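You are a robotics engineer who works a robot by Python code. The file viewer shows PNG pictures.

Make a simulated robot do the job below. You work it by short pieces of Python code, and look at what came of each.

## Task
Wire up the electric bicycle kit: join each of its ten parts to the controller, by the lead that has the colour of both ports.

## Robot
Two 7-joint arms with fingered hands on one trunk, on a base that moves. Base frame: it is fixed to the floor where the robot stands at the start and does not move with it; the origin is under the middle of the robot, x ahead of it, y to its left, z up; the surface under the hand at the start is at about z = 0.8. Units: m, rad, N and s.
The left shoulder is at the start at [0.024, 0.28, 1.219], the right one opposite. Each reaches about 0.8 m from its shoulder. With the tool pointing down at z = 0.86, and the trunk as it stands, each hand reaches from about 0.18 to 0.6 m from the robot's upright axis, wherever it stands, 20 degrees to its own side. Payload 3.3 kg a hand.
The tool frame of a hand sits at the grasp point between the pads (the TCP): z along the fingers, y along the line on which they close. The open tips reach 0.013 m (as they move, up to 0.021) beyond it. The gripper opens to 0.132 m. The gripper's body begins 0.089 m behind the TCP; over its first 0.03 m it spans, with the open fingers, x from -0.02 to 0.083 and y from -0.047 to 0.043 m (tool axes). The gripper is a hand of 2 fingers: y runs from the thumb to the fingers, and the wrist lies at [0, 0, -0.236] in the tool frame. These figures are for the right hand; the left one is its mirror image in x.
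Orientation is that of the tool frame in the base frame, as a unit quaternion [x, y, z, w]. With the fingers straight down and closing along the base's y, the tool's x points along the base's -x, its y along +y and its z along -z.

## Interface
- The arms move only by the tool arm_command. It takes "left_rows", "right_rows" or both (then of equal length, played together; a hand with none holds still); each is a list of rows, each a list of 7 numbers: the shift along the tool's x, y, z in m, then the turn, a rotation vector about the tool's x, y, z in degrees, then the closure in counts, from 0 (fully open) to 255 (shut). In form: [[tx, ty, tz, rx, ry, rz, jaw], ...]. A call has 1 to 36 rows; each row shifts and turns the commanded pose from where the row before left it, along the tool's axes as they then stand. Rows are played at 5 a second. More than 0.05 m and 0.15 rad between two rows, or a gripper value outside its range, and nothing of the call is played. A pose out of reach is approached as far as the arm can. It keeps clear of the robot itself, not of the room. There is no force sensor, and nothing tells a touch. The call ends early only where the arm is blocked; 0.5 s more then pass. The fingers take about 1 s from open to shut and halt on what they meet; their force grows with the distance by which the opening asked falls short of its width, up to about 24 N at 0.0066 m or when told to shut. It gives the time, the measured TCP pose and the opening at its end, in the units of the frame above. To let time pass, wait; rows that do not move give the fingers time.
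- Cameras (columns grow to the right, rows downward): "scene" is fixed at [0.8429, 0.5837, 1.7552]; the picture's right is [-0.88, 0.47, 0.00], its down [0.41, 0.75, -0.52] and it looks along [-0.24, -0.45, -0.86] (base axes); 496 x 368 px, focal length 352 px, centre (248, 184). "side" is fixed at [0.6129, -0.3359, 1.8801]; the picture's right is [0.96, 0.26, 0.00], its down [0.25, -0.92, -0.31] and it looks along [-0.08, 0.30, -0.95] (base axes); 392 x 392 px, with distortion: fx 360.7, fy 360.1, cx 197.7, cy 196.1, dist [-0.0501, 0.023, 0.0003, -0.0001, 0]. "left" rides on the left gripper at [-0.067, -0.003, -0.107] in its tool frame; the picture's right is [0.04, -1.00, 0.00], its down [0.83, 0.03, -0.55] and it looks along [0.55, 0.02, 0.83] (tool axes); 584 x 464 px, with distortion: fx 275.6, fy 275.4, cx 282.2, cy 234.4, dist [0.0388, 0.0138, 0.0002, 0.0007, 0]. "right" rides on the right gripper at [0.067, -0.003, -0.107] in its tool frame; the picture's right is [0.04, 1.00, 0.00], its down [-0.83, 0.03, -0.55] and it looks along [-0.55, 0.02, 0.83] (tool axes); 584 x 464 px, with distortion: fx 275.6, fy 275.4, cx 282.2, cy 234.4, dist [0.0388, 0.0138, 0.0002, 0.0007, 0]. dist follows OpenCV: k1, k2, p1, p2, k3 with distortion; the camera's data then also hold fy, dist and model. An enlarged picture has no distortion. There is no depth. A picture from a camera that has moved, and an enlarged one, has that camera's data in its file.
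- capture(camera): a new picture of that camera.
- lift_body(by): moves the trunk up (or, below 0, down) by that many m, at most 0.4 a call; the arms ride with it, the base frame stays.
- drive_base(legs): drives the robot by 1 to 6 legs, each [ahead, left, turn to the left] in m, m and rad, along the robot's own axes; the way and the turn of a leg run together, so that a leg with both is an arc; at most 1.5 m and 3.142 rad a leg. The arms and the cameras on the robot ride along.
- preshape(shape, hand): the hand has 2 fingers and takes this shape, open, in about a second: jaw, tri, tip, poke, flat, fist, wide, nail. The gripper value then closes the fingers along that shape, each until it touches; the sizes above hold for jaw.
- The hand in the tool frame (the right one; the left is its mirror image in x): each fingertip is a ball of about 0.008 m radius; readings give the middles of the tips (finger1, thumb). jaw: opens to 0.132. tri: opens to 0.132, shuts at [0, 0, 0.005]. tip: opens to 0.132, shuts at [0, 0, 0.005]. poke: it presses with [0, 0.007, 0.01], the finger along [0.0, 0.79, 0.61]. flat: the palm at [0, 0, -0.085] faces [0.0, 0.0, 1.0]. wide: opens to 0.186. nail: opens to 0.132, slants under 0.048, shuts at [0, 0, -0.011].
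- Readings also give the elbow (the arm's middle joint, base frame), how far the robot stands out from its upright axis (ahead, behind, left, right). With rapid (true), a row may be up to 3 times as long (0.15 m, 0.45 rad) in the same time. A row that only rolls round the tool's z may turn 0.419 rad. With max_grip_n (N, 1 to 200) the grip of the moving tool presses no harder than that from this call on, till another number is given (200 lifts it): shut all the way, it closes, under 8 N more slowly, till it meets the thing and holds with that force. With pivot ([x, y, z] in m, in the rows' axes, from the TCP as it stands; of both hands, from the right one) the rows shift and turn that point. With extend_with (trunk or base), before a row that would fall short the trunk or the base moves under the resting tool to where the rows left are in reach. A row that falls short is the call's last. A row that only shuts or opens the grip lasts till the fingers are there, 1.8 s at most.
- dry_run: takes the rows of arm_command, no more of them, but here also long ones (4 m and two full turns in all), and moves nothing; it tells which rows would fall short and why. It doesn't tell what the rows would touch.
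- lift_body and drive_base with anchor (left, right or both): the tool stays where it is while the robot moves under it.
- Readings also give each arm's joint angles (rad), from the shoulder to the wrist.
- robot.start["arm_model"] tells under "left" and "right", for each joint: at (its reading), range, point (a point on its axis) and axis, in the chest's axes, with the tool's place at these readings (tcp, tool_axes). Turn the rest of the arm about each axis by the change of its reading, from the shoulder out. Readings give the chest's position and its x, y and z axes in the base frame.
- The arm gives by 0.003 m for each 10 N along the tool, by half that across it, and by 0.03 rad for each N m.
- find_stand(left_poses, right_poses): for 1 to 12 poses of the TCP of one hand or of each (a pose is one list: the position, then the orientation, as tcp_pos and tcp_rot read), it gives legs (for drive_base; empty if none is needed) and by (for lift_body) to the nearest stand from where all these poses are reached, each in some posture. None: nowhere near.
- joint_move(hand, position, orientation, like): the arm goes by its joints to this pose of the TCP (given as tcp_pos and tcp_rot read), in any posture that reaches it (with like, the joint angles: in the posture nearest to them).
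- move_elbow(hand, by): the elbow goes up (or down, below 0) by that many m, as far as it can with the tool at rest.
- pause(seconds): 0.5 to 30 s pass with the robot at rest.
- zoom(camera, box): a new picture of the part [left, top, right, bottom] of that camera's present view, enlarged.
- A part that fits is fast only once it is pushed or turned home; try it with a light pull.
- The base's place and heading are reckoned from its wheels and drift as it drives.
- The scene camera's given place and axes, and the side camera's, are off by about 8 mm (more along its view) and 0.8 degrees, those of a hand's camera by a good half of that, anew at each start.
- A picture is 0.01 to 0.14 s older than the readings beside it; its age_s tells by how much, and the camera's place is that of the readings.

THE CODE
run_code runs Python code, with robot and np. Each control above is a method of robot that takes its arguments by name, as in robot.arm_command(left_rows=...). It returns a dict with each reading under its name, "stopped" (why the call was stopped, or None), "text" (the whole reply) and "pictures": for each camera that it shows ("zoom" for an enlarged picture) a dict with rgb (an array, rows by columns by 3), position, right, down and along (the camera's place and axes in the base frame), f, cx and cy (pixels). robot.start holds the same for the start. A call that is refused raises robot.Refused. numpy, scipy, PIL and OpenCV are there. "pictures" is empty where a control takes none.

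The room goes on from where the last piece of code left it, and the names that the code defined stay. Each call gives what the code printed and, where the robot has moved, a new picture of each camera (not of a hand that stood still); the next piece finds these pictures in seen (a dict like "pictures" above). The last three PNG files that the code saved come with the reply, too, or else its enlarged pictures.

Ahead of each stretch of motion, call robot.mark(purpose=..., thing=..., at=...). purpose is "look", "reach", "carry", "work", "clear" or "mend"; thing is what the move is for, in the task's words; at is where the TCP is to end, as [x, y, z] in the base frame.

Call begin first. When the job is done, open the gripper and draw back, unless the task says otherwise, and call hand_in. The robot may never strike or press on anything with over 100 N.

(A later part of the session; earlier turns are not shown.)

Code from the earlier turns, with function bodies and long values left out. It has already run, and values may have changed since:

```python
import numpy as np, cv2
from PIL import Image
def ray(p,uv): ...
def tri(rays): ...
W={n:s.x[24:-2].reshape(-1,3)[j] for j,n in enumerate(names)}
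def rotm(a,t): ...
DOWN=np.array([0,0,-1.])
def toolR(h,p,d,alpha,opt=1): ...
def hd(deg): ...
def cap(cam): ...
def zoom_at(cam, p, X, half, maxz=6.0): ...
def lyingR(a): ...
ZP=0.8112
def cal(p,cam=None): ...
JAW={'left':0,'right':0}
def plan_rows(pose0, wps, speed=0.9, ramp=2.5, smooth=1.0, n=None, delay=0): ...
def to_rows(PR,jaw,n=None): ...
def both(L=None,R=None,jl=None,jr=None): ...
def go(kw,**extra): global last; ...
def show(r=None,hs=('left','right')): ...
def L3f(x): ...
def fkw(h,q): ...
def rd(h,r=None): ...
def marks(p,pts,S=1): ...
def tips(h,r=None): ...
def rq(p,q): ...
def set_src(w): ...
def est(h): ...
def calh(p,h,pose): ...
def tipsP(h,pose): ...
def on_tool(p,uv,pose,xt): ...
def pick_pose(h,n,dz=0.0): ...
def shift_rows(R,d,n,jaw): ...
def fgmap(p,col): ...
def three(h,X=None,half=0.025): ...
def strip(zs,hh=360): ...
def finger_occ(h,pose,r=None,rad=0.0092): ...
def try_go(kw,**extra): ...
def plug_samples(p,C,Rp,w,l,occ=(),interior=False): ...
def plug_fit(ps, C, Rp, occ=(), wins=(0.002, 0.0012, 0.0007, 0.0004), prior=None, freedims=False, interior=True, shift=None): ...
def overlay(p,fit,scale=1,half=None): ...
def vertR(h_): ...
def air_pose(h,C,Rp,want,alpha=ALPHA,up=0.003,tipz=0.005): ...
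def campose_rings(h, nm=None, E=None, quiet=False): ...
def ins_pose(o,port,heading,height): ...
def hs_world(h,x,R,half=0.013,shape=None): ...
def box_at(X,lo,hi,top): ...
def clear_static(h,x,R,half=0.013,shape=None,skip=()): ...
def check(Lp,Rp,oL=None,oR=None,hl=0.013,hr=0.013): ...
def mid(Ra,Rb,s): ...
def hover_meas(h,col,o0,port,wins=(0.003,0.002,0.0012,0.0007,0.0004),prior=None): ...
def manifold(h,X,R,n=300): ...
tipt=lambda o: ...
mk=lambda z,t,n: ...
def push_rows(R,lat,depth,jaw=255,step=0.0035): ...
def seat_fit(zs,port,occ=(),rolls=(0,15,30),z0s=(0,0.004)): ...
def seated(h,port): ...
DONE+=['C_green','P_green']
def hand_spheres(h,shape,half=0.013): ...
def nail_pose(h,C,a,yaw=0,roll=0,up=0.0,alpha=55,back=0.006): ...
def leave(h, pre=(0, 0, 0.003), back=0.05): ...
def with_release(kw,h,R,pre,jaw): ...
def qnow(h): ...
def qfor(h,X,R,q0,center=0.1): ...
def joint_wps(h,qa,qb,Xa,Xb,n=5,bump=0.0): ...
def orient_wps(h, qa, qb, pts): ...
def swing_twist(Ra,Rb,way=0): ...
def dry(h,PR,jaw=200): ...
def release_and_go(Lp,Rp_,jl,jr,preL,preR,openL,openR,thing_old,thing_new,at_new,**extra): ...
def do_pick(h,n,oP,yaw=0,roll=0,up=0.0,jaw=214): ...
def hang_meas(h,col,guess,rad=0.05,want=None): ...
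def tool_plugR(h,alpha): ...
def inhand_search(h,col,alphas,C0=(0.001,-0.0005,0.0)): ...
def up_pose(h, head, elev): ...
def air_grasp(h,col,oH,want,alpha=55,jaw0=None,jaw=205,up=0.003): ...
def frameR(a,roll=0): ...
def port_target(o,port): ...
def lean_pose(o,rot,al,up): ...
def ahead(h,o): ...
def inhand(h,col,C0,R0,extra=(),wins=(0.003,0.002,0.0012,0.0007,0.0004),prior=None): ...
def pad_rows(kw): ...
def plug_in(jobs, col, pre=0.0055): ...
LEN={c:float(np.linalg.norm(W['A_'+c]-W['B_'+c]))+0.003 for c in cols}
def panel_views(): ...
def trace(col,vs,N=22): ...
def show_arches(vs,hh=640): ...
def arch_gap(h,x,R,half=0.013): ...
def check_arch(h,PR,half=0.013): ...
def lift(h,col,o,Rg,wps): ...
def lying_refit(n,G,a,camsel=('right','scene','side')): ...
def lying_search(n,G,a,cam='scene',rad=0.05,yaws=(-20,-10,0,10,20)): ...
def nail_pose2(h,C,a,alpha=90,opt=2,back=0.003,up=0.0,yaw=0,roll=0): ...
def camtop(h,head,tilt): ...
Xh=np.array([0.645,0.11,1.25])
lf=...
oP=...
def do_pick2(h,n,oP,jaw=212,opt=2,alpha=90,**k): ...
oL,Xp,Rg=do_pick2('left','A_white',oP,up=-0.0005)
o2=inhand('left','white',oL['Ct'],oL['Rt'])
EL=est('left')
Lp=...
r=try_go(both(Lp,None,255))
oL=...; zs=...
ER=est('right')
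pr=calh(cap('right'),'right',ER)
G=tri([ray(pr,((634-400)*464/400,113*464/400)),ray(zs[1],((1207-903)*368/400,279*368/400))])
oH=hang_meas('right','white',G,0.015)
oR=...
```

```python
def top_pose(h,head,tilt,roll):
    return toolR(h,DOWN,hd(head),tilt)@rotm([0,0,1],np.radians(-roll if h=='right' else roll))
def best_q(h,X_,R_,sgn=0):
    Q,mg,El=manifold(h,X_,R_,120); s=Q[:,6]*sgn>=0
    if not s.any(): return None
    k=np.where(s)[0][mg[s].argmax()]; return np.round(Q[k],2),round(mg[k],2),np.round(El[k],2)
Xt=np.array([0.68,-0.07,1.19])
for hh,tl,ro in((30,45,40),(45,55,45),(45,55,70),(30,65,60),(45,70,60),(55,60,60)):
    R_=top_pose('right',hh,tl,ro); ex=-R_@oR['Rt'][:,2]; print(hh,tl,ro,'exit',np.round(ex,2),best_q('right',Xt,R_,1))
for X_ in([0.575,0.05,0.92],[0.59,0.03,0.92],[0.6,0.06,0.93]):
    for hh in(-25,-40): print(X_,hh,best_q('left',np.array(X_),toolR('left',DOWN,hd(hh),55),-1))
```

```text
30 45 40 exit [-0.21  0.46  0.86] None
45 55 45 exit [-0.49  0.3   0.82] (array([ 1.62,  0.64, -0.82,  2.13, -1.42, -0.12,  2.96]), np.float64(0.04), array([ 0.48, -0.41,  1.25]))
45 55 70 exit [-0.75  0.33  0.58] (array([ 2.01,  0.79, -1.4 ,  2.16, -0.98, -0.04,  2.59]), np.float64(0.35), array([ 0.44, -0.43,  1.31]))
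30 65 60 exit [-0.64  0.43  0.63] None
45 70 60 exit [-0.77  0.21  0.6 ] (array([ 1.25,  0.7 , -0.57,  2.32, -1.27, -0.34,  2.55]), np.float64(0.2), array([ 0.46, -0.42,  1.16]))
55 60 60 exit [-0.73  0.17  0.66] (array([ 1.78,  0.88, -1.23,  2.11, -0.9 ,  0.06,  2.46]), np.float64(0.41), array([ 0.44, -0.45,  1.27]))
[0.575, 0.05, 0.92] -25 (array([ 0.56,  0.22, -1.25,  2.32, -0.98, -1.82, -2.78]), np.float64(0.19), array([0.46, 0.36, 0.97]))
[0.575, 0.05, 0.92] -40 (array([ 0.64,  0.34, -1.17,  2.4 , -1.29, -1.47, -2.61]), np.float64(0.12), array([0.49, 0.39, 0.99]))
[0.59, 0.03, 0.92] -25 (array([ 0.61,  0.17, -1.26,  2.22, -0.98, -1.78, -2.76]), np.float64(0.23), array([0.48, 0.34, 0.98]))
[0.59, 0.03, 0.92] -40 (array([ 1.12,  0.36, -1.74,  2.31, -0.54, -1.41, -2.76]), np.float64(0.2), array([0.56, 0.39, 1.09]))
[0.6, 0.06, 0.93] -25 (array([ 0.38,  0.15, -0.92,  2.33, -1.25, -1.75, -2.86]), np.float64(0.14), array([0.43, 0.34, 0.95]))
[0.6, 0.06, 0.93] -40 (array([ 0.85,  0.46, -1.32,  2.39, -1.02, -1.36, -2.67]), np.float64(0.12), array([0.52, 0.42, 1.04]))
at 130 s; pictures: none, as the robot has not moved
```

```python
for Xt in([0.72,-0.03,1.21],[0.70,0.0,1.21],[0.74,-0.04,1.21]):
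  for hh,tl,ro in((45,55,45),(45,55,65),(35,55,65),(55,65,55),(45,70,50)):
    R_=top_pose('right',hh,tl,ro); ex=-R_@oR['Rt'][:,2]; print(Xt,hh,tl,ro,'exit',np.round(ex,2),best_q('right',np.array(Xt),R_,1))
```

```text
[0.72, -0.03, 1.21] 45 55 45 exit [-0.49  0.3   0.82] (array([ 1.74,  0.5 , -0.97,  1.88, -1.34, -0.16,  2.87]), np.float64(0.13), array([ 0.51, -0.37,  1.27]))
[0.72, -0.03, 1.21] 45 55 65 exit [-0.7   0.33  0.63] (array([ 1.93,  0.58, -1.28,  1.91, -1.09, -0.07,  2.59]), np.float64(0.37), array([ 0.48, -0.38,  1.31]))
[0.72, -0.03, 1.21] 35 55 65 exit [-0.63  0.45  0.63] (array([ 1.91,  0.48, -1.18,  1.96, -1.3 , -0.24,  2.83]), np.float64(0.16), array([ 0.5 , -0.36,  1.31]))
[0.72, -0.03, 1.21] 55 65 55 exit [-0.72  0.12  0.69] (array([ 1.75,  0.73, -1.24,  1.95, -0.82, -0.01,  2.48]), np.float64(0.52), array([ 0.47, -0.42,  1.26]))
[0.72, -0.03, 1.21] 45 70 50 exit [-0.68  0.18  0.71] (array([ 1.47,  0.63, -0.87,  2.1 , -1.09, -0.37,  2.67]), np.float64(0.33), array([ 0.49, -0.4 ,  1.21]))
[0.7, 0.0, 1.21] 45 55 45 exit [-0.49  0.3   0.82] None
[0.7, 0.0, 1.21] 45 55 65 exit [-0.7   0.33  0.63] (array([ 1.93,  0.49, -1.23,  1.96, -1.15, -0.13,  2.71]), np.float64(0.29), array([ 0.49, -0.36,  1.32]))
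[0.7, 0.0, 1.21] 35 55 65 exit [-0.63  0.45  0.63] (array([ 1.9 ,  0.36, -1.12,  1.99, -1.41, -0.3 ,  2.96]), np.float64(0.04), array([ 0.51, -0.33,  1.32]))
[0.7, 0.0, 1.21] 55 65 55 exit [-0.72  0.12  0.69] (array([ 1.65,  0.62, -1.06,  2.01, -0.99, -0.14,  2.55]), np.float64(0.45), array([ 0.49, -0.4 ,  1.25]))
[0.7, 0.0, 1.21] 45 70 50 exit [-0.68  0.18  0.71] (array([ 1.46,  0.5 , -0.81,  2.16, -1.24, -0.48,  2.8 ]), np.float64(0.2), array([ 0.51, -0.37,  1.2 ]))
[0.74, -0.04, 1.21] 45 55 45 exit [-0.49  0.3   0.82] (array([ 1.78,  0.53, -1.07,  1.79, -1.24, -0.11,  2.79]), np.float64(0.21), array([ 0.5 , -0.37,  1.28]))
[0.74, -0.04, 1.21] 45 55 65 exit [-0.7   0.33  0.63] (array([ 2.14,  0.6 , -1.65,  1.85, -0.8 ,  0.05,  2.6 ]), np.float64(0.41), array([ 0.46, -0.39,  1.35]))
[0.74, -0.04, 1.21] 35 55 65 exit [-0.63  0.45  0.63] (array([ 1.95,  0.51, -1.28,  1.89, -1.19, -0.2 ,  2.75]), np.float64(0.26), array([ 0.49, -0.37,  1.32]))
[0.74, -0.04, 1.21] 55 65 55 exit [-0.72  0.12  0.69] (array([ 1.92,  0.75, -1.53,  1.87, -0.62,  0.08,  2.48]), np.float64(0.52), array([ 0.46, -0.42,  1.29]))
[0.74, -0.04, 1.21] 45 70 50 exit [-0.68  0.18  0.71] (array([ 1.46,  0.64, -0.88,  2.02, -1.04, -0.33,  2.57]), np.float64(0.43), array([ 0.49, -0.4 ,  1.2 ]))
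at 130 s; pictures: none, as the robot has not moved
```

```python
EL=est('left'); ER=oR['E']
Xt=np.array([0.71,-0.025,1.22]); Rt_=top_pose('right',44,57,68)
Xrel=np.array([0.635,0.115,1.05]); Rrel=toolR('left',DOWN,hd(-25),55)
XwL=np.array([0.585,0.05,0.925]); RwL=toolR('left',DOWN,hd(-33),55)
Rp_=plan_rows(ER,[(np.array([0.645,0.03,0.95]),mid(ER[1],Rt_,0.25),0.8),(np.array([0.69,-0.04,1.08]),mid(ER[1],Rt_,0.65)),(Xt,Rt_)],ramp=2.5)
n=len(Rp_[0])-1
Lp=plan_rows(EL,[(np.array([0.645,0.135,1.15]),mid(EL[1],Rrel,0.5)),(Xrel,Rrel)],ramp=2.5,n=n)
oLs=dict(Ct=np.array([-0.003,0,-0.007]),Rt=toolR('left',hd(0),DOWN,90,2).T@lyingR(hd(0)))
check(Lp,Rp_,oLs,oR); check_arch('right',Rp_)
Lp2=plan_rows((Xrel,Rrel),[(np.array([0.60,0.11,1.0]),Rrel,0.7),(XwL,RwL,0.6)],ramp=2.5)
kw=both(Lp,Rp_,255,255); kw['left_rows']+=[[0]*6+[190.0]]*2+to_rows(Lp2,190); kw=pad_rows(kw); print(len(kw['left_rows']))
robot.mark(purpose='carry',thing='white lead',at=L3f(Xt))
r=try_go(kw)
if r:
    last=robot.pause(seconds=1.0); show()
    G=np.array([0.635,0.01,0.91])
    zs=[cap('left'),cal(zoom_at('scene',cal(cap('scene'),'scene'),G+[0,0,0.1],0.2)),cal(zoom_at('side',cal(cap('side'),'side'),G+[0,0,0.1],0.2))]
    Image.fromarray(strip(zs,400)).save('a.png')
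```

```text
rows 13 hands gap 91 7 L (210, 'ctrl', 13) R (70, 'table', 0) span [0.34 0.31 0.25 0.19 0.16 0.19 0.24]
right arch gap 108 pink 6 end 238
23
NOT RUN left hand would fall short: row 7, 8, 9, 10, 11, 12, 16, 17, 18, 19 (row 7: joint 1, 4 at its end (1 is at the shoulder); short by 0.013 m and 0.017 rad; another posture of the arm reaches the last pose; with extend_with the robot looks for a place from which the rows are in reach)
left
at 130 s; pictures: scene, side
```

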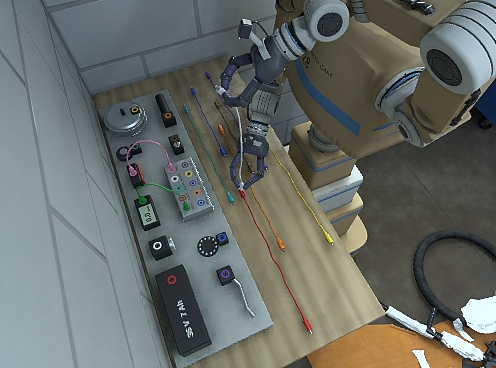

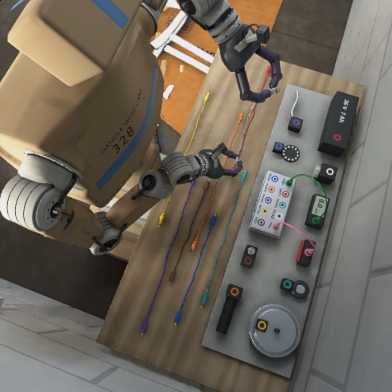

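```python
import inspect
names=[k for k,v in globals().items() if callable(v) and getattr(v,'__module__',None) in (None,'__main__',globals().get('__name__')) and inspect.isfunction(v)]
from PIL import Image
ps={c:cap(c) for c in ['scene','side','left','right']}
import cv2
def fit(im,h): return cv2.resize(im,(int(im.shape[1]*h/im.shape[0]),h),interpolation=cv2.INTER_CUBIC)
Image.fromarray(np.hstack([fit(ps['scene']['rgb'],700),fit(ps['side']['rgb'],700)])).save('a.png')
Image.fromarray(np.hstack([ps['left']['rgb'],ps['right']['rgb']])).save('b.png')
print({k:np.round(v,4).tolist() for k,v in W.items()})
print(JAW,DONE,LEN)
print(oR.keys())
```

```text
{'C_blue': [0.7348, 0.0973, 0.8518], 'C_orange': [0.7318, 0.0614, 0.8519], 'C_purple': [0.7289, 0.0255, 0.8519], 'C_yellow': [0.7259, -0.0104, 0.8519], 'C_brown': [0.723, -0.0463, 0.8518], 'C_green': [0.7787, 0.0937, 0.8519], 'C_red': [0.7757, 0.0578, 0.8519], 'C_teal': [0.7728, 0.0219, 0.8519], 'C_white': [0.7698, -0.0141, 0.8519], 'C_pink': [0.7668, -0.05, 0.8519], 'P_purple': [0.7657, 0.3137, 0.8418], 'P_red': [0.8929, 0.2731, 0.8769], 'P_blue': [0.7276, 0.2165, 0.8379], 'P_white': [0.8929, 0.1627, 0.8579], 'P_green': [0.8808, 0.0039, 0.8398], 'P_pink': [0.8725, -0.0968, 0.8477], 'P_brown': [0.7112, -0.1639, 0.8439], 'P_teal': [0.8339, -0.1991, 0.8377], 'P_orange': [0.6935, -0.2578, 0.8518], 'P_yellow': [0.7833, -0.3255, 0.8618], 'A_yellow': [0.4562, 0.3558, 0.8058], 'B_yellow': [0.4308, -0.1058, 0.8058], 'A_green': [0.5041, 0.4351, 0.8058], 'B_green': [0.4781, 0.1281, 0.8058], 'A_white': [0.5683, 0.3985, 0.8058], 'B_white': [0.5367, 0.1247, 0.8058], 'A_red': [0.6399, 0.52, 0.8058], 'B_red': [0.6044, 0.1032, 0.8059], 'A_pink': [0.6729, 0.4761, 0.8058], 'B_pink': [0.6497, 0.1747, 0.8058], 'A_orange': [0.5866, 0.3052, 0.8058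], 'B_orange': [0.5486, -0.1554, 0.8058], 'A_purple': [0.4919, 0.047, 0.8058], 'B_purple': [0.4746, -0.4154, 0.8058], 'A_brown': [0.5371, 0.0391, 0.8058], 'B_brown': [0.5109, -0.2617, 0.8058], 'A_blue': [0.5861, -0.0649, 0.8058], 'B_blue': [0.5587, -0.3657, 0.8058], 'A_teal': [0.644, 0.1031, 0.8058], 'B_teal': [0.6178, -0.2979, 0.8058]}
{'left': 255.0, 'right': 255.0} ['C_green', 'P_green', 'P_pink', 'C_pink'] {'blue': 0.3050715968025039, 'orange': 0.4652286523942002, 'purple': 0.4658040410818772, 'yellow': 0.4652580086521175, 'brown': 0.30488806387494544, 'green': 0.31110149420371275, 'red': 0.4213331950706925, 'teal': 0.4048897140940075, 'white': 0.3903470793655977, 'pink': 0.3052693554341009}
dict_keys(['C', 'R', 'w', 'l', 'n', 'inl', 'sd', 'data', 'shift', 'cost', 'Ct', 'Rt', 'E', 'z', 'alpha', 'im', 'closed'])
at 130 s; pictures: a.png, b.png
```

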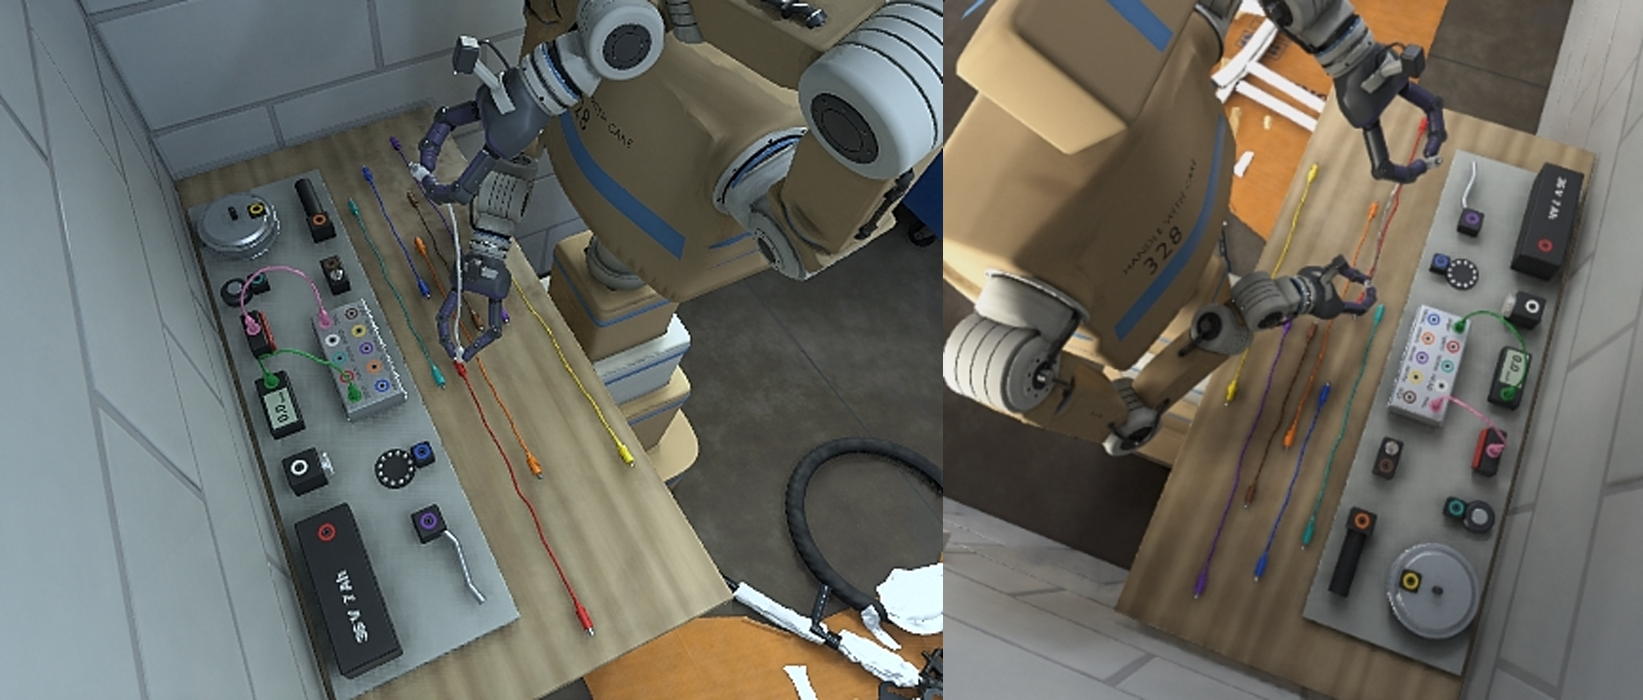

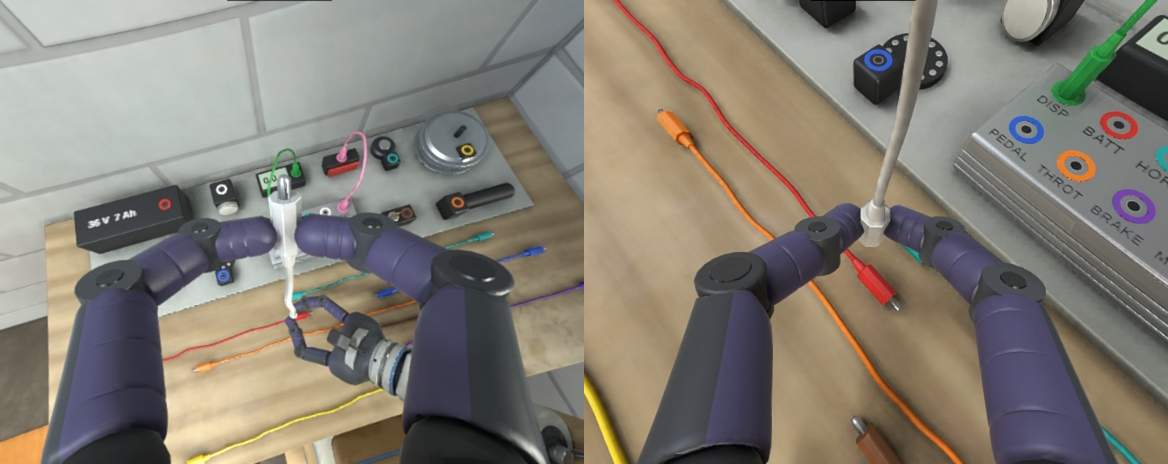

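```python
EL=est('left'); ER=est('right')
oL=inhand('left','white',np.array([0,-0.0005,-0.009]),tool_plugR('left',-90)) if False else None
Rt_=top_pose('right',44,57,68); Xt=np.array([0.71,-0.025,1.22])
Rp_=plan_rows(ER,[(np.array([0.645,0.03,0.95]),mid(ER[1],Rt_,0.15)),(np.array([0.69,-0.04,1.08]),mid(ER[1],Rt_,0.6)),(Xt,Rt_)],speed=0.8)
print('right',dry('right',Rp_),len(Rp_[0])-1)
XwL=np.array([0.585,0.05,0.925]); RwL=camtop('left',-33,55)
for (x1,y1,hd1,t1) in [(0.67,0.13,-15,30),(0.67,0.12,-20,35),(0.68,0.13,-10,35),(0.66,0.12,-15,25),(0.68,0.11,-20,40),(0.69,0.13,-20,30)]:
    w=[(np.array([x1,y1+0.01,1.15]),camtop('left',hd1,t1+5)),(np.array([x1-0.01,y1,1.02]),camtop('left',hd1,t1))]
    Lp=plan_rows(EL,w,speed=0.6,n=len(Rp_[0])-1)
    L2=plan_rows(w[-1],[(np.array([x1-0.045,y1-0.01,0.98]),camtop('left',-25,42)),(XwL,RwL)],speed=0.8)
    full=(np.vstack([Lp[0],L2[0][1:]]),np.concatenate([Lp[1],L2[1][1:]]))
    print((x1,y1,hd1,t1),len(Lp[0])-1,len(L2[0])-1,dry('left',Lp),'|',dry('left',full)); check(Lp,Rp_)
```

```text
right ok 14
(0.67, 0.13, -15, 30) 14 8 ok | left hand would fall short: row 19, 20, 21, 22 (row 19: the arm would meet the robot's body
rows 14 hands gap 94 7 L (178, 'ctrl', 14) R (70, 'table', 0) span 
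(0.67, 0.12, -20, 35) 14 7 ok | left hand would fall short: row 18, 19, 20, 21 (row 18: the arm would meet the robot's body
rows 14 hands gap 88 7 L (176, 'ctrl', 14) R (70, 'table', 0) span 
(0.68, 0.13, -10, 35) 14 8 ok | left hand would fall short: row 20, 21, 22 (row 20: the arm would meet the robot's body
rows 14 hands gap 94 7 L (174, 'C_green', 14) R (70, 'table', 0) span 
(0.66, 0.12, -15, 25) 14 8 ok | left hand would fall short: row 20, 21, 22 (row 20: the arm would meet the robot's body
rows 14 hands gap 86 7 L (180, 'ctrl', 14) R (70, 'table', 0) span 
(0.68, 0.11, -20, 40) 14 7 ok | left hand would fall short: row 19, 20, 21 (row 19: the arm would meet the robot's body
rows 14 hands gap 80 7 L (170, 'C_green', 14) R (70, 'table', 0) span 
(0.69, 0.13, -20, 30) 14 8 ok | left hand would fall short: row 20, 21, 22 (row 20: the arm would meet the robot's body
rows 14 hands gap 102 7 L (169, 'C_green', 14) R (70, 'table', 0) span
at 130 s; pictures: scene, side
```

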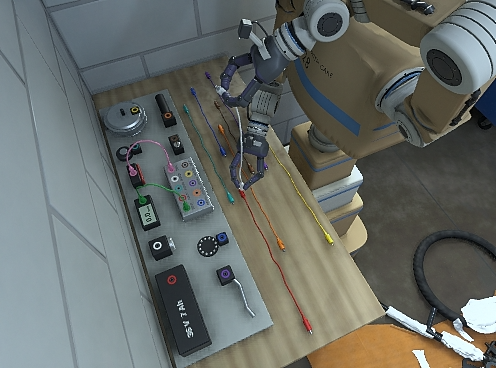

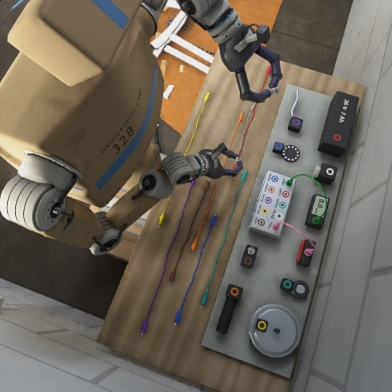

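```python
def cat(*Ps): return (np.vstack([Ps[0][0]]+[p[0][1:] for p in Ps[1:]]),np.concatenate([Ps[0][1]]+[p[1][1:] for p in Ps[1:]]))
def endp(P): return (P[0][-1],P[1][-1])
def dryl(h,wps,E=None,jaw=200):
    # long rows: one row for each waypoint (finely subdivided by the robot)
    E=E or est(h); P=(np.array([E[0]]+[w[0] for w in wps]),np.array([E[1]]+[w[1] for w in wps]))
    t=robot.dry_run(**{h+'_rows':to_rows(P,jaw)})['text']; return 'ok' if 'every row is in reach' in t else t.split(';')[0][:150]
oN=dict(Ct=np.array([0,0,-0.0115])+0.003*np.array([np.sin(np.radians(55)),0,np.cos(np.radians(55))]),Rt=tool_plugR('left',55))
print(oN)
w=[(np.array([0.67,0.14,1.15]),camtop('left',-15,35)),(np.array([0.66,0.13,1.02]),camtop('left',-15,30))]
for hx in (0.635,0.65):
  for hdg in (-15,-30,-45):
    Ch=np.array([hx,0.01,0.91]); Rw=camtop('left',hdg,55); Xa=Ch+[0,0,0.003]+0.0115*Rw[:,2]; Xw=Xa-0.045*hd(hdg)+[0,0,0.02]
    Xi,Ri=ins_pose(oN,W['P_white'],-10,0.02)
    print(hx,hdg,L3f(Xw),dryl('left',w+[((w[-1][0]+Xw)/2+[0,0.01,0],mid(w[-1][1],Rw,0.5)),(Xw,Rw),(Xa,Rw),(np.array([0.72,0.1,0.97]),mid(Rw,Ri,0.5)),(Xi,Ri)],EL))
```

```text
{'Ct': array([ 0.002,  0.   , -0.01 ]), 'Rt': array([[ 0.   ,  0.574,  0.819],
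       [-1.   ,  0.   ,  0.   ],
       [ 0.   , -0.819,  0.574]])}
0.635 -15 [0.6006, 0.0192, 0.9264] left hand would fall short: row 4, 5, 6 (row 4: the arm would meet the robot's body
0.635 -30 [0.6042, 0.0278, 0.9264] left hand would fall short: row 4, 5 (row 4: the arm would meet the robot's body
0.635 -45 [0.6098, 0.0352, 0.9264] ok
0.65 -15 [0.6156, 0.0192, 0.9264] left hand would fall short: row 4, 5, 6 (row 4: the arm would meet the robot's body
0.65 -30 [0.6192, 0.0278, 0.9264] left hand would fall short: row 4 (row 4: the arm would meet the robot's body
0.65 -45 [0.6248, 0.0352, 0.9264] ok
at 130 s; pictures: scene, side
```

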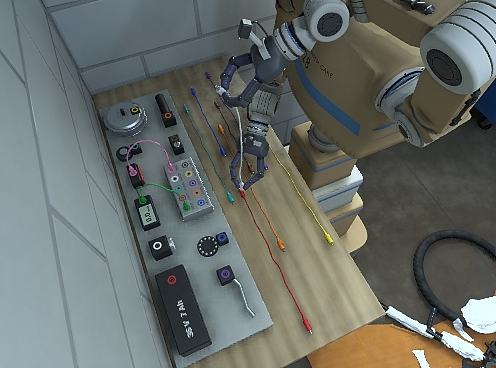

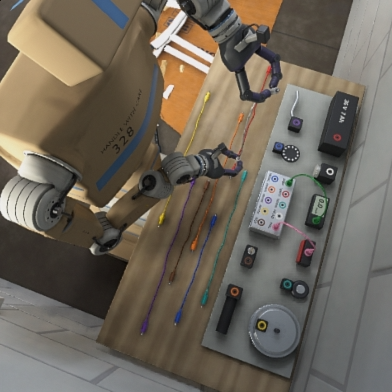

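```python
for hx,hy in ((0.635,0.01),(0.65,0.01),(0.645,0.05),(0.655,0.07)):
  out=[]
  for hdg in (-20,-28,-36,-55,-65,-75):
    Ch=np.array([hx,hy,0.91]); Rw=camtop('left',hdg,55); Xa=Ch+[0,0,0.003]+0.0115*Rw[:,2]; 
    R0=camtop('left',-48,55); Xw=Ch+[0,0,0.003]+0.0115*R0[:,2]-0.045*hd(-48)+[0,0,0.02]
    Xi,Ri=ins_pose(oN,W['P_white'],-10,0.02)
    t=dryl('left',w+[((w[-1][0]+Xw)/2+[0,0.01,0],mid(w[-1][1],R0,0.5)),(Xw,R0),(Xa-0.028*hd(hdg)+[0,0,0.006],Rw),(Xa,Rw),(np.array([0.72,0.1,0.97]),mid(Rw,Ri,0.5)),(Xi,Ri)],EL)
    out.append((hdg,t if t=='ok' else t[27:50]))
  print(hx,hy,out)
for Xt2 in ([0.71,-0.025,1.22],[0.72,0.01,1.22],[0.73,0.03,1.22]):
    Xt2=np.array(Xt2); P=plan_rows(ER,[(np.array([0.645,0.03,0.95]),mid(ER[1],Rt_,0.15)),(np.array([0.695,-0.02,1.08]),mid(ER[1],Rt_,0.6)),(Xt2,Rt_)],speed=0.8)
    Xi,Ri=ins_pose(oR,W['C_white'],-15,0.02)
    P2=plan_rows(endp(P),[(np.array([0.71,-0.04,1.05]),mid(Rt_,Ri,0.6)),(Xi+[-0.01,0,0.04],Ri),(Xi,Ri)])
    print(Xt2,dry('right',P),dry('right',cat(P,P2)),len(cat(P,P2)[0]))
Image.fromarray(np.zeros((8,8,3),np.uint8)).save('a.png')
```

```text
0.635 0.01 [(-20, ' row 5, 6, 7 (row 5: th'), (-28, ' row 5, 7 (row 5: the a'), (-36, 'ok'), (-55, 'ok'), (-65, ' row 5 (row 5: joint 3,'), (-75, ' row 5, 6 (row 5: joint')]
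0.65 0.01 [(-20, ' row 5, 6, 7 (row 5: th'), (-28, ' row 7 (row 7: joint 5,'), (-36, 'ok'), (-55, 'ok'), (-65, 'ok'), (-75, ' row 5 (row 5: joint 3,')]
0.645 0.05 [(-20, ' row 4, 7 (row 4: joint'), (-28, ' row 4, 7 (row 4: joint'), (-36, ' row 4 (row 4: joint 7 '), (-55, ' row 4, 5 (row 4: joint'), (-65, ' row 4, 5, 6 (row 4: jo'), (-75, ' row 4, 5, 6, 7 (row 4:')]
0.655 0.07 [(-20, ' row 4, 7 (row 4: joint'), (-28, ' row 4, 7 (row 4: joint'), (-36, ' row 4, 5 (row 4: joint'), (-55, ' row 4, 5 (row 4: joint'), (-65, ' row 4, 5, 6 (row 4: jo'), (-75, ' row 4, 5, 6, 7 (row 4:')]
[ 0.71  -0.025  1.22 ] ok right hand would fall short: row 19, 20, 21, 22, 23, 24, 25, 26, 27, 28, 29 (row 19: joint 5, 7 at its end (1 is at the shoulder) 33
[0.72 0.01 1.22] ok right hand would fall short: row 19, 20, 21, 22, 23, 24, 25, 26, 27, 28, 29 (row 19: joint 5, 7 at its end (1 is at the shoulder) 33
[0.73 0.03 1.22] ok right hand would fall short: row 19, 20, 21, 22, 23, 24, 25, 26, 27, 28 (row 19: joint 5, 7 at its end (1 is at the shoulder) 33
at 130 s; pictures: scene, side, a.png
```

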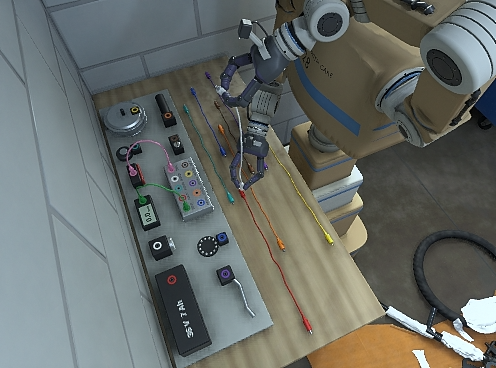

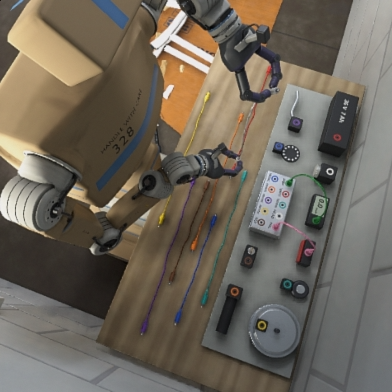

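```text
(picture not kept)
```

```python
import time
for hdg in (-15,-10,-5):
    Xi,Ri=ins_pose(oR,W['C_white'],hdg,0.02); Q,mg,El=manifold('right',Xi,Ri,200)
    for sg in (1,-1):
        s=Q[:,6]*sg>0
        if s.any():
            o_=np.argsort(El[s,2]); ks=np.where(s)[0][o_[np.linspace(0,len(o_)-1,4).astype(int)]]
            for k in ks: print(hdg,np.round(Q[k],2),round(mg[k],2),np.round(El[k],2))
    print('   static',clear_static('right',*ins_pose(oR,W['C_white'],hdg,0.0),0.013))
print(best_q('right',Xt,Rt_,1))
t0=time.time(); dry('right',Rp_); print(time.time()-t0)
print(robot.dry_run(right_rows=to_rows(Rp_,255))['text'])
```

```text
-15 [ 0.57 -0.38 -1.09  1.17  1.42 -0.97  1.38] 0.02 [ 0.42 -0.11  1.  ]
-15 [ 0.57 -0.38 -1.09  1.17  1.42 -0.97  1.38] 0.02 [ 0.42 -0.11  1.  ]
-15 [ 0.78 -0.24 -1.47  1.17  1.42 -1.34  1.72] 0.04 [ 0.46 -0.15  1.02]
-15 [ 0.98 -0.   -1.54  1.45  0.2  -1.6   2.98] 0.02 [ 0.5  -0.22  1.05]
-15 [ 0.98 -0.   -1.44  1.45 -0.22 -1.6  -2.98] 0.02 [ 0.5  -0.22  1.05]
-15 [ 0.98 -0.01 -1.42  1.45 -0.3  -1.6  -2.92] 0.08 [ 0.5  -0.22  1.06]
-15 [ 1.49 -0.35 -1.99  1.18 -1.39 -0.89 -1.34] 0.06 [ 0.53 -0.13  1.18]
-15 [ 1.54 -0.38 -2.08  1.2  -1.36 -0.8  -1.28] 0.02 [ 0.53 -0.12  1.19]
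   static (np.float64(0.006130756704928473), 'C_pink')
-10 [ 0.46 -0.38 -0.94  1.32  1.3  -0.86  1.23] 0.02 [ 0.39 -0.11  0.99]
-10 [ 0.46 -0.38 -0.94  1.32  1.3  -0.86  1.23] 0.02 [ 0.39 -0.11  0.99]
-10 [ 0.92 -0.02 -1.62  1.44  0.88 -1.51  2.33] 0.38 [ 0.48 -0.21  1.04]
-10 [ 0.97  0.06 -1.52  1.53  0.12 -1.54  2.98] 0.02 [ 0.49 -0.24  1.05]
-10 [ 0.99  0.06 -1.44  1.52 -0.27 -1.54 -2.98] 0.02 [ 0.5  -0.24  1.05]
-10 [ 0.99  0.05 -1.42  1.52 -0.37 -1.54 -2.91] 0.1 [ 0.5  -0.23  1.06]
-10 [ 1.24 -0.13 -1.58  1.3  -1.35 -1.29 -1.8 ] 0.12 [ 0.53 -0.18  1.12]
-10 [ 1.65 -0.38 -2.23  1.35 -1.23 -0.72 -1.22] 0.02 [ 0.53 -0.12  1.22]
   static (np.float64(0.004735573798794582), 'C_pink')
-5 [ 0.41 -0.33 -0.9   1.43  1.2  -0.89  1.18] 0.07 [ 0.38 -0.12  0.98]
-5 [ 0.37 -0.38 -0.82  1.44  1.17 -0.82  1.11] 0.02 [ 0.37 -0.11  0.98]
-5 [ 0.96  0.12 -1.49  1.59  0.07 -1.47  2.96] 0.04 [ 0.49 -0.25  1.05]
-5 [ 0.96  0.12 -1.49  1.59  0.05 -1.47  2.98] 0.02 [ 0.49 -0.25  1.05]
-5 [ 1.    0.11 -1.44  1.58 -0.32 -1.47 -2.98] 0.02 [ 0.5  -0.25  1.06]
-5 [ 1.    0.11 -1.44  1.58 -0.35 -1.47 -2.96] 0.04 [ 0.5  -0.25  1.06]
-5 [ 1.23 -0.03 -1.56  1.44 -1.18 -1.3  -2.01] 0.28 [ 0.53 -0.21  1.11]
-5 [ 1.74 -0.38 -2.34  1.47 -1.09 -0.69 -1.2 ] 0.02 [ 0.53 -0.12  1.24]
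   static (np.float64(0.003340735282820079), 'C_pink')
(array([ 1.98,  0.59, -1.31,  1.98, -1.05, -0.1 ,  2.62]), np.float64(0.38), array([ 0.48, -0.39,  1.32]))
0.3998687267303467
every row is in reach
right fingertips at the last pose, as now bent (base frame): [[0.719, -0.021, 1.226], [0.705, -0.023, 1.209]]
at 130 s; pictures: scene, side
```

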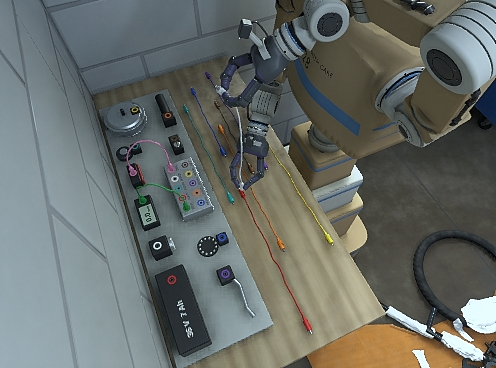

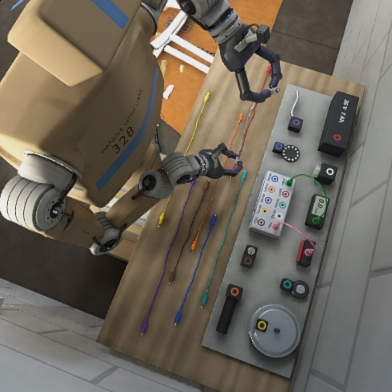

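```python
Xt=np.array([0.715,-0.03,1.22])
Rp_=plan_rows(ER,[(np.array([0.645,0.03,0.95]),mid(ER[1],Rt_,0.15)),(np.array([0.69,-0.04,1.08]),mid(ER[1],Rt_,0.6)),(Xt,Rt_)],speed=0.8)
Xi,Ri=ins_pose(oR,W['C_white'],-10,0.02)
for (p1,h1,r1,p2,h2,r2) in [([0.70,-0.04,1.10],40,35,[0.70,-0.04,0.99],25,0),([0.70,-0.04,1.10],35,20,[0.71,-0.04,0.99],15,0),([0.70,-0.04,1.10],44,40,[0.70,-0.03,0.97],35,0),([0.71,-0.06,1.10],30,10,[0.72,-0.05,1.0],10,0),([0.71,-0.06,1.10],44,0,[0.72,-0.05,1.0],20,0)]:
    P2=plan_rows(endp(Rp_),[(np.array(p1),top_pose('right',h1,56,r1)),(np.array(p2),top_pose('right',h2,55,r2)),(Xi+[-0.015,0,0.025],Ri),(Xi,Ri)])
    print(p1,h1,r1,p2,h2,r2,dry('right',cat(Rp_,P2)),len(P2[0]))
Image.fromarray(np.zeros((8,8,3),np.uint8)).save('a.png')
```

```text
[0.7, -0.04, 1.1] 40 35 [0.7, -0.04, 0.99] 25 0 right hand would fall short: row 20, 21, 22, 23, 24, 25, 26 (row 20: joint 5, 7 at its end (1 is at the shoulder) 19
[0.7, -0.04, 1.1] 35 20 [0.71, -0.04, 0.99] 15 0 right hand would fall short: row 19, 20, 21, 22, 23, 24, 25, 26 (row 19: joint 5, 7 at its end (1 is at the shoulder) 19
[0.7, -0.04, 1.1] 44 40 [0.7, -0.03, 0.97] 35 0 right hand would fall short: row 22 (row 22: joint 5, 7 at its end (1 is at the shoulder) 20
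[0.71, -0.06, 1.1] 30 10 [0.72, -0.05, 1.0] 10 0 right hand would fall short: row 20, 21, 22, 23, 24, 25, 26 (row 20: joint 5, 7 at its end (1 is at the shoulder) 19
[0.71, -0.06, 1.1] 44 0 [0.72, -0.05, 1.0] 20 0 right hand would fall short: row 20, 21, 22, 23, 24, 25 (row 20: joint 5, 7 at its end (1 is at the shoulder) 20
at 130 s; pictures: scene, side, a.png
```

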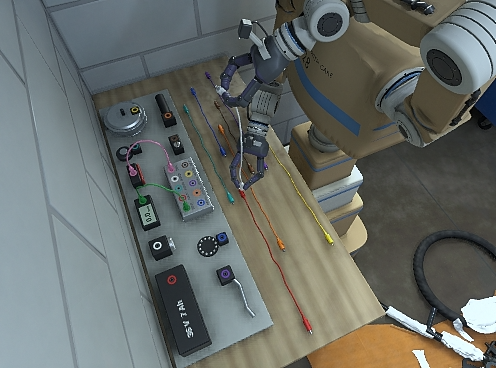

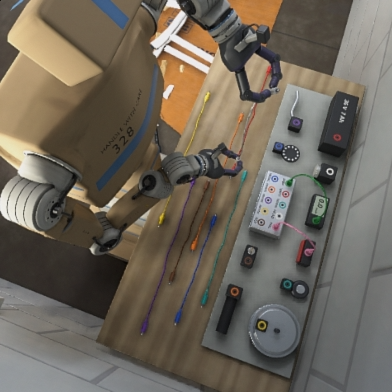

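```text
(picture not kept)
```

```python
def hang_pred(X,R,o,L,k=0.035):
    C=X+R@o['Ct']; u=-(R@o['Rt'][:,2]); th=np.arccos(np.clip(u@DOWN,-1,1)); uh=np.r_[u[:2],0]; uh/=np.linalg.norm(uh)+1e-9
    return C+0.023*u+2*k*np.sin(th/2)*uh+DOWN*(L-0.023-0.008-2*k*(1-np.cos(th/2))),np.degrees(th)
def top_for(R,o,L,Hp,k=0.035):
    p,th=hang_pred(np.zeros(3),R,o,L,k); return np.array(Hp)-p,th
Xi,Ri=ins_pose(oR,W['C_white'],-10,0.02); res_=[]
for head in (30,45,60):
  for tilt in (70,85,100):
    for roll in (60,85,-70):
        Rt2=top_pose('right',head,tilt,roll); X2,th=top_for(Rt2,oR,0.39,(0.65,0.0,0.895))
        up=[(np.array([0.645,0.03,0.95]),mid(ER[1],Rt2,0.15)),(X2*[1,1,0]+[-0.01,-0.01,1.08],mid(ER[1],Rt2,0.6)),(X2,Rt2)]
        dn=[((X2+Xi)/2+[-0.02,-0.01,0.03],mid(Rt2,Ri,0.5)),(Xi+[-0.015,0,0.025],Ri),(Xi,Ri)]
        t=dryl('right',up+dn,ER); print(head,tilt,roll,L3f(X2),round(th),t if t=='ok' else t[28:90])
Image.fromarray(np.zeros((8,8,3),np.uint8)).save('a.png')
```

```text
30 70 60 [0.7141, -0.042, 1.2043] 127  row 2, 3, 4, 5 (row 2: joint 5, 7 at its end (1 is at the sho
30 70 85 [0.713, -0.0376, 1.2211] 107  row 4, 5, 6 (row 4: joint 5, 7 at its end (1 is at the should
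30 70 -70 [0.6468, 0.0756, 1.2141] 116  row 2, 3, 4, 5 (row 2: joint 5, 7 at its end (1 is at the sho
30 85 60 [0.7181, -0.0318, 1.2101] 119 ok
30 85 85 [0.7122, -0.0333, 1.2268] 98  row 4 (row 4: joint 5, 7 at its end (1 is at the shoulder)
30 85 -70 [0.6532, 0.0734, 1.2198] 108  row 2, 3, 4, 5 (row 2: the arm would meet the robot's body
30 100 60 [0.7188, -0.0246, 1.217] 109  row 4, 5, 6 (row 4: the arm would meet the robot's body
30 100 85 [0.7097, -0.0308, 1.2326] 90  row 4, 5, 6 (row 4: the arm would meet the robot's body
30 100 -70 [0.6565, 0.0703, 1.2261] 99  row 3, 4, 5, 6 (row 3: the arm would meet the robot's body
45 70 60 [0.7228, -0.024, 1.2043] 127  row 4, 5 (row 4: joint 5, 7 at its end (1 is at the shoulder)
45 70 85 [0.7205, -0.02, 1.2211] 107  row 4 (row 4: joint 5, 7 at its end (1 is at the shoulder)
45 70 -70 [0.6273, 0.0722, 1.2141] 116  row 2, 3, 4, 5 (row 2: joint 5, 7 at its end (1 is at the sho
45 85 60 [0.724, -0.0131, 1.2101] 119 ok
45 85 85 [0.7187, -0.0161, 1.2268] 98  row 5, 6 (row 5: the arm would meet the robot's body
45 85 -70 [0.6341, 0.0717, 1.2198] 108  row 2, 3, 4, 5, 6 (row 2: joint 5, 7 at its end (1 is at the 
45 100 60 [0.7229, -0.006, 1.217] 109  row 5, 6 (row 5: the arm would meet the robot's body
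45 100 85 [0.7156, -0.0143, 1.2326] 90  row 5, 6 (row 5: the arm would meet the robot's body
45 100 -70 [0.6381, 0.0696, 1.2261] 99  row 2, 3, 4, 5 (row 2: the arm would meet the robot's body
60 70 60 [0.7265, -0.0043, 1.2043] 127 ok
60 70 85 [0.7233, -0.0011, 1.2211] 107 ok
60 70 -70 [0.6094, 0.0639, 1.2141] 116  row 2, 3, 4, 5 (row 2: joint 5, 7 at its end (1 is at the sho
60 85 60 [0.7249, 0.0065, 1.2101] 119  row 5, 6 (row 5: the arm would meet the robot's body
60 85 85 [0.7205, 0.0023, 1.2268] 98  row 5, 6 (row 5: the arm would meet the robot's body
60 85 -70 [0.616, 0.0651, 1.2198] 108  row 2, 3, 4, 5, 6 (row 2: joint 5, 7 at its end (1 is at the 
60 100 60 [0.7219, 0.0131, 1.217] 109  row 5, 6 (row 5: the arm would meet the robot's body
60 100 85 [0.7171, 0.0032, 1.2326] 90  row 5, 6 (row 5: the arm would meet the robot's body
60 100 -70 [0.6205, 0.0641, 1.2261] 99  row 2, 3, 4, 5 (row 2: joint 5, 7 at its end (1 is at the sho
at 130 s; pictures: scene, side, a.png
```

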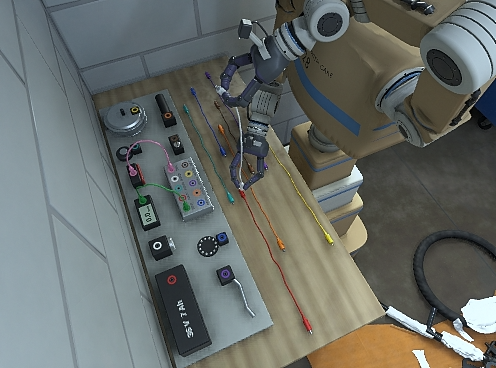

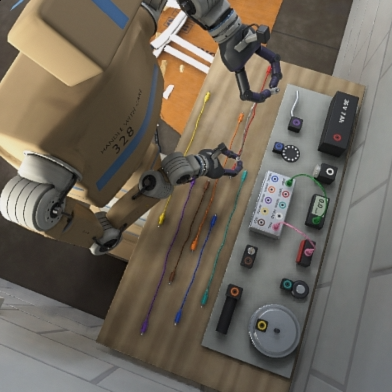

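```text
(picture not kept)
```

```python
Rt2=top_pose('right',50,78,68); Hp=np.array([0.65,-0.005,0.90]); X2,th=top_for(Rt2,oR,0.39,Hp); print(X2,th)
Rp_=plan_rows(ER,[(np.array([0.645,0.03,0.95]),mid(ER[1],Rt2,0.15)),(X2*[1,1,0]+[-0.01,-0.01,1.08],mid(ER[1],Rt2,0.6)),(X2,Rt2)],speed=0.8)
Xi,Ri=ins_pose(oR,W['C_white'],-10,0.02)
Rdn=plan_rows(endp(Rp_),[((X2+Xi)/2+[-0.02,-0.01,0.03],mid(Rt2,Ri,0.5)),(Xi+[-0.015,0,0.025],Ri),(Xi,Ri)])
w=[(np.array([0.67,0.14,1.15]),camtop('left',-15,35)),(np.array([0.66,0.125,1.02]),camtop('left',-15,30))]
Lp=plan_rows(EL,w,speed=0.6,n=len(Rp_[0])-1)
R0=camtop('left',-48,55); Xw=Hp+[0,0,0.003]+0.0115*R0[:,2]-0.055*hd(-48)+[0,0,0.02]
L2=plan_rows(endp(Lp),[((w[-1][0]+Xw)/2+[0,0.005,0],mid(w[-1][1],R0,0.5)),(Xw,R0)],speed=0.8)
a,b=dry('right',cat(Rp_,Rdn)),dry('left',cat(Lp,L2)); print(a,'|',b,L3f(Xw)); check(Lp,Rp_); check(L2,(Rp_[0][-1:],Rp_[1][-1:]))
if a=='ok' and b=='ok':
    robot.mark(purpose='carry',thing='white lead',at=L3f(X2))
    r=try_go(both(Lp,Rp_,255,255))
    if r:
        show(); ps={c:cap(c) for c in ['scene','side','left','right']}
        Image.fromarray(np.hstack([fit(ps['scene']['rgb'],700),fit(ps['side']['rgb'],700)])).save('a.png')
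```

```text
[ 0.724 -0.017  1.218] 116.25334975562356
ok | ok [0.6195, 0.0289, 0.9164]
rows 15 hands gap 101 8 L (177, 'ctrl', 15) R (70, 'table', 0) span 
rows 9 hands gap 126 0 L (93, 'ctrl', 9) R (203, 'wall', 0) span 
left [0.6598, 0.1224, 1.0206] w 0.0073 tips [[-0.0002, 0.0115, -0.0108], [-0.0001, -0.0128, -0.011]] q [2.231, 0.171, -1.957, 2.196, -1.124, -0.141, -1.319] elb [0.5397, 0.3319, 1.3844]
right [0.7233, -0.0171, 1.219] w 0.0072 tips [[0.0, 0.011, 0.0053], [0.0001, -0.0109, 0.0039]] q [1.119, 0.405, -0.428, 2.061, -1.229, -0.436, 2.025] elb [0.4941, -0.3522, 1.1194]
t 133.7
at 134 s; pictures: scene, right, left, side, a.png
```

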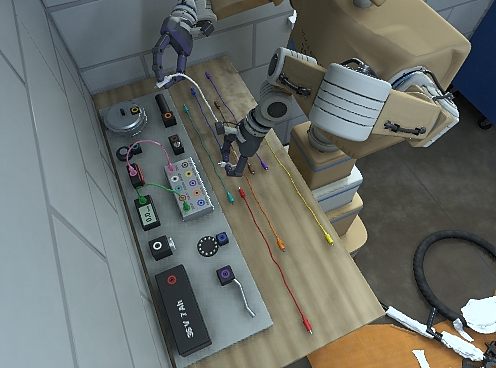

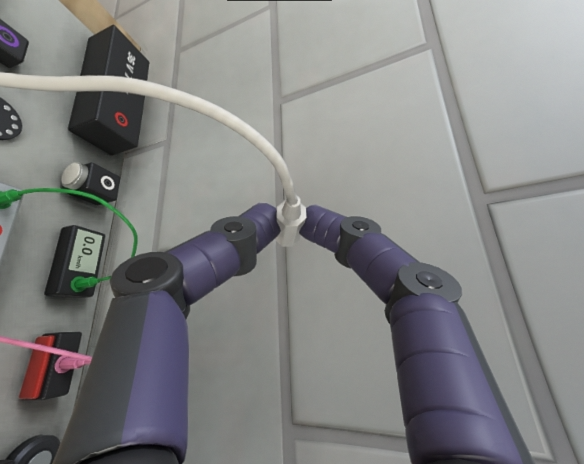

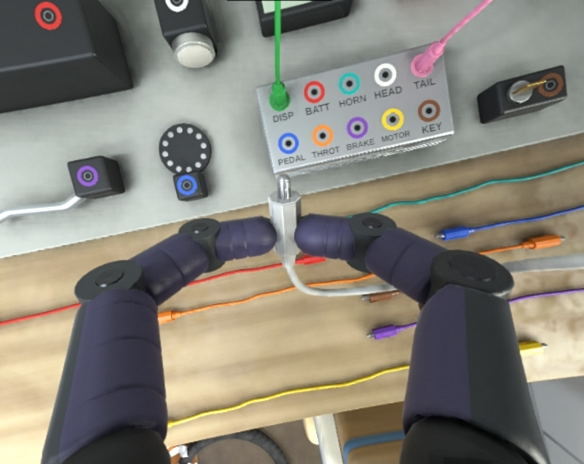

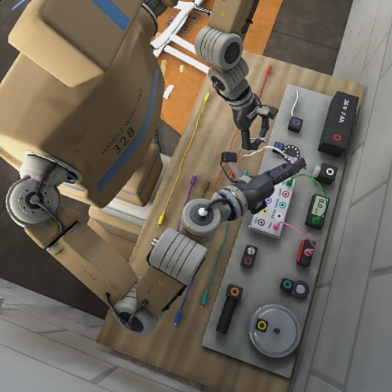

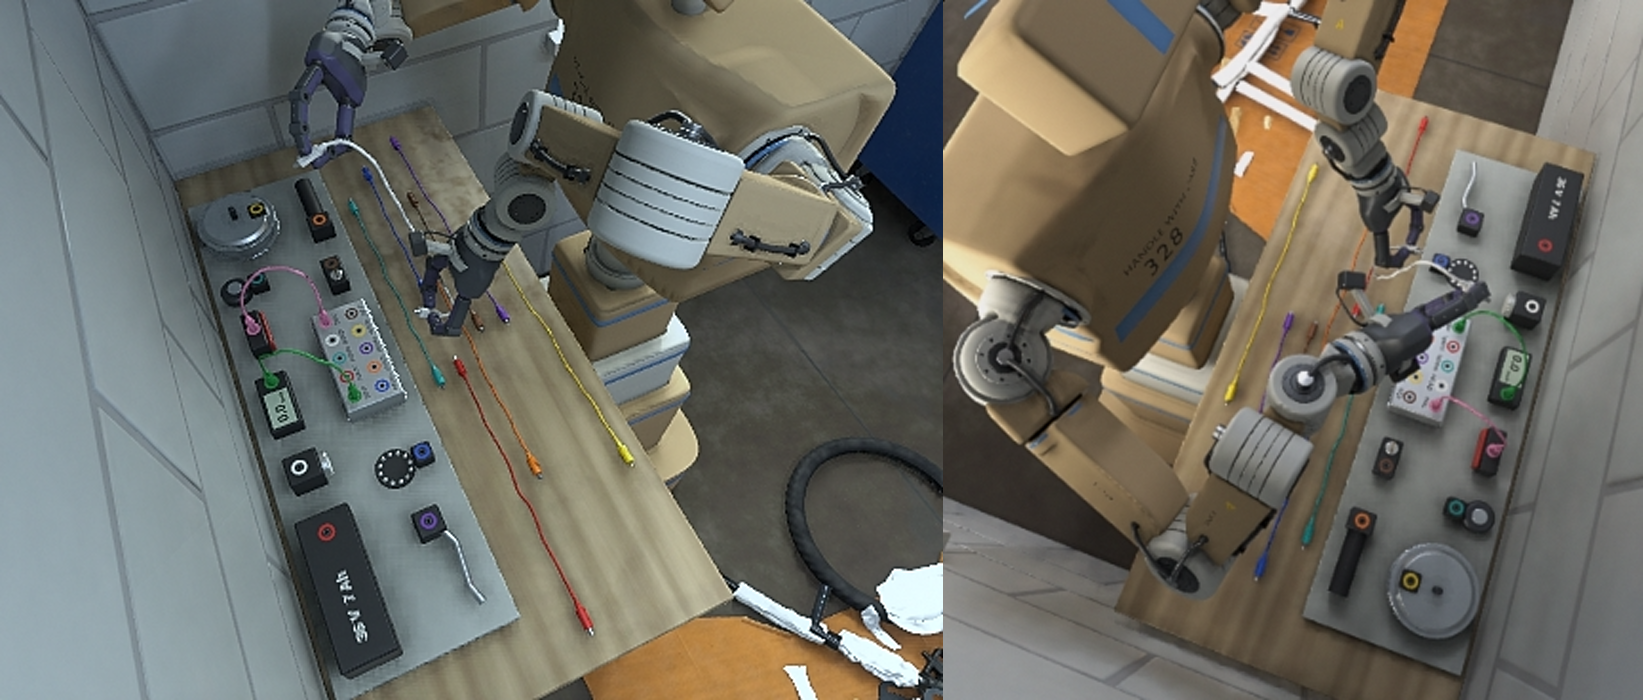

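```python
EL=est('left')
L2=plan_rows(EL,[((w[-1][0]+Xw)/2+[0,0.01,0],mid(w[-1][1],R0,0.5)),(Xw+[-0.005,0.012,0],R0)],speed=0.75)
rows=[[0]*6+[185.0]]+to_rows(L2,185)
robot.mark(purpose='reach',thing='white lead',at=L3f(L2[0][-1]))
r=try_go({'left_rows':rows})
if r:
    show(hs=('left',)); ps={c:cap(c) for c in ['scene','side','left','right']}
    Image.fromarray(np.hstack([fit(ps['scene']['rgb'],700),fit(ps['side']['rgb'],700)])).save('a.png')
```

```text
left [0.6127, 0.0427, 0.9169] w 0.0351 tips [[-0.0001, 0.0257, -0.0109], [0.0002, -0.0267, -0.0109]] q [1.653, 0.26, -2.499, 2.285, 0.421, -1.101, -3.042] elb [0.5908, 0.3628, 1.2169]
t 137.8
at 138 s; pictures: scene, left, side, a.png
```

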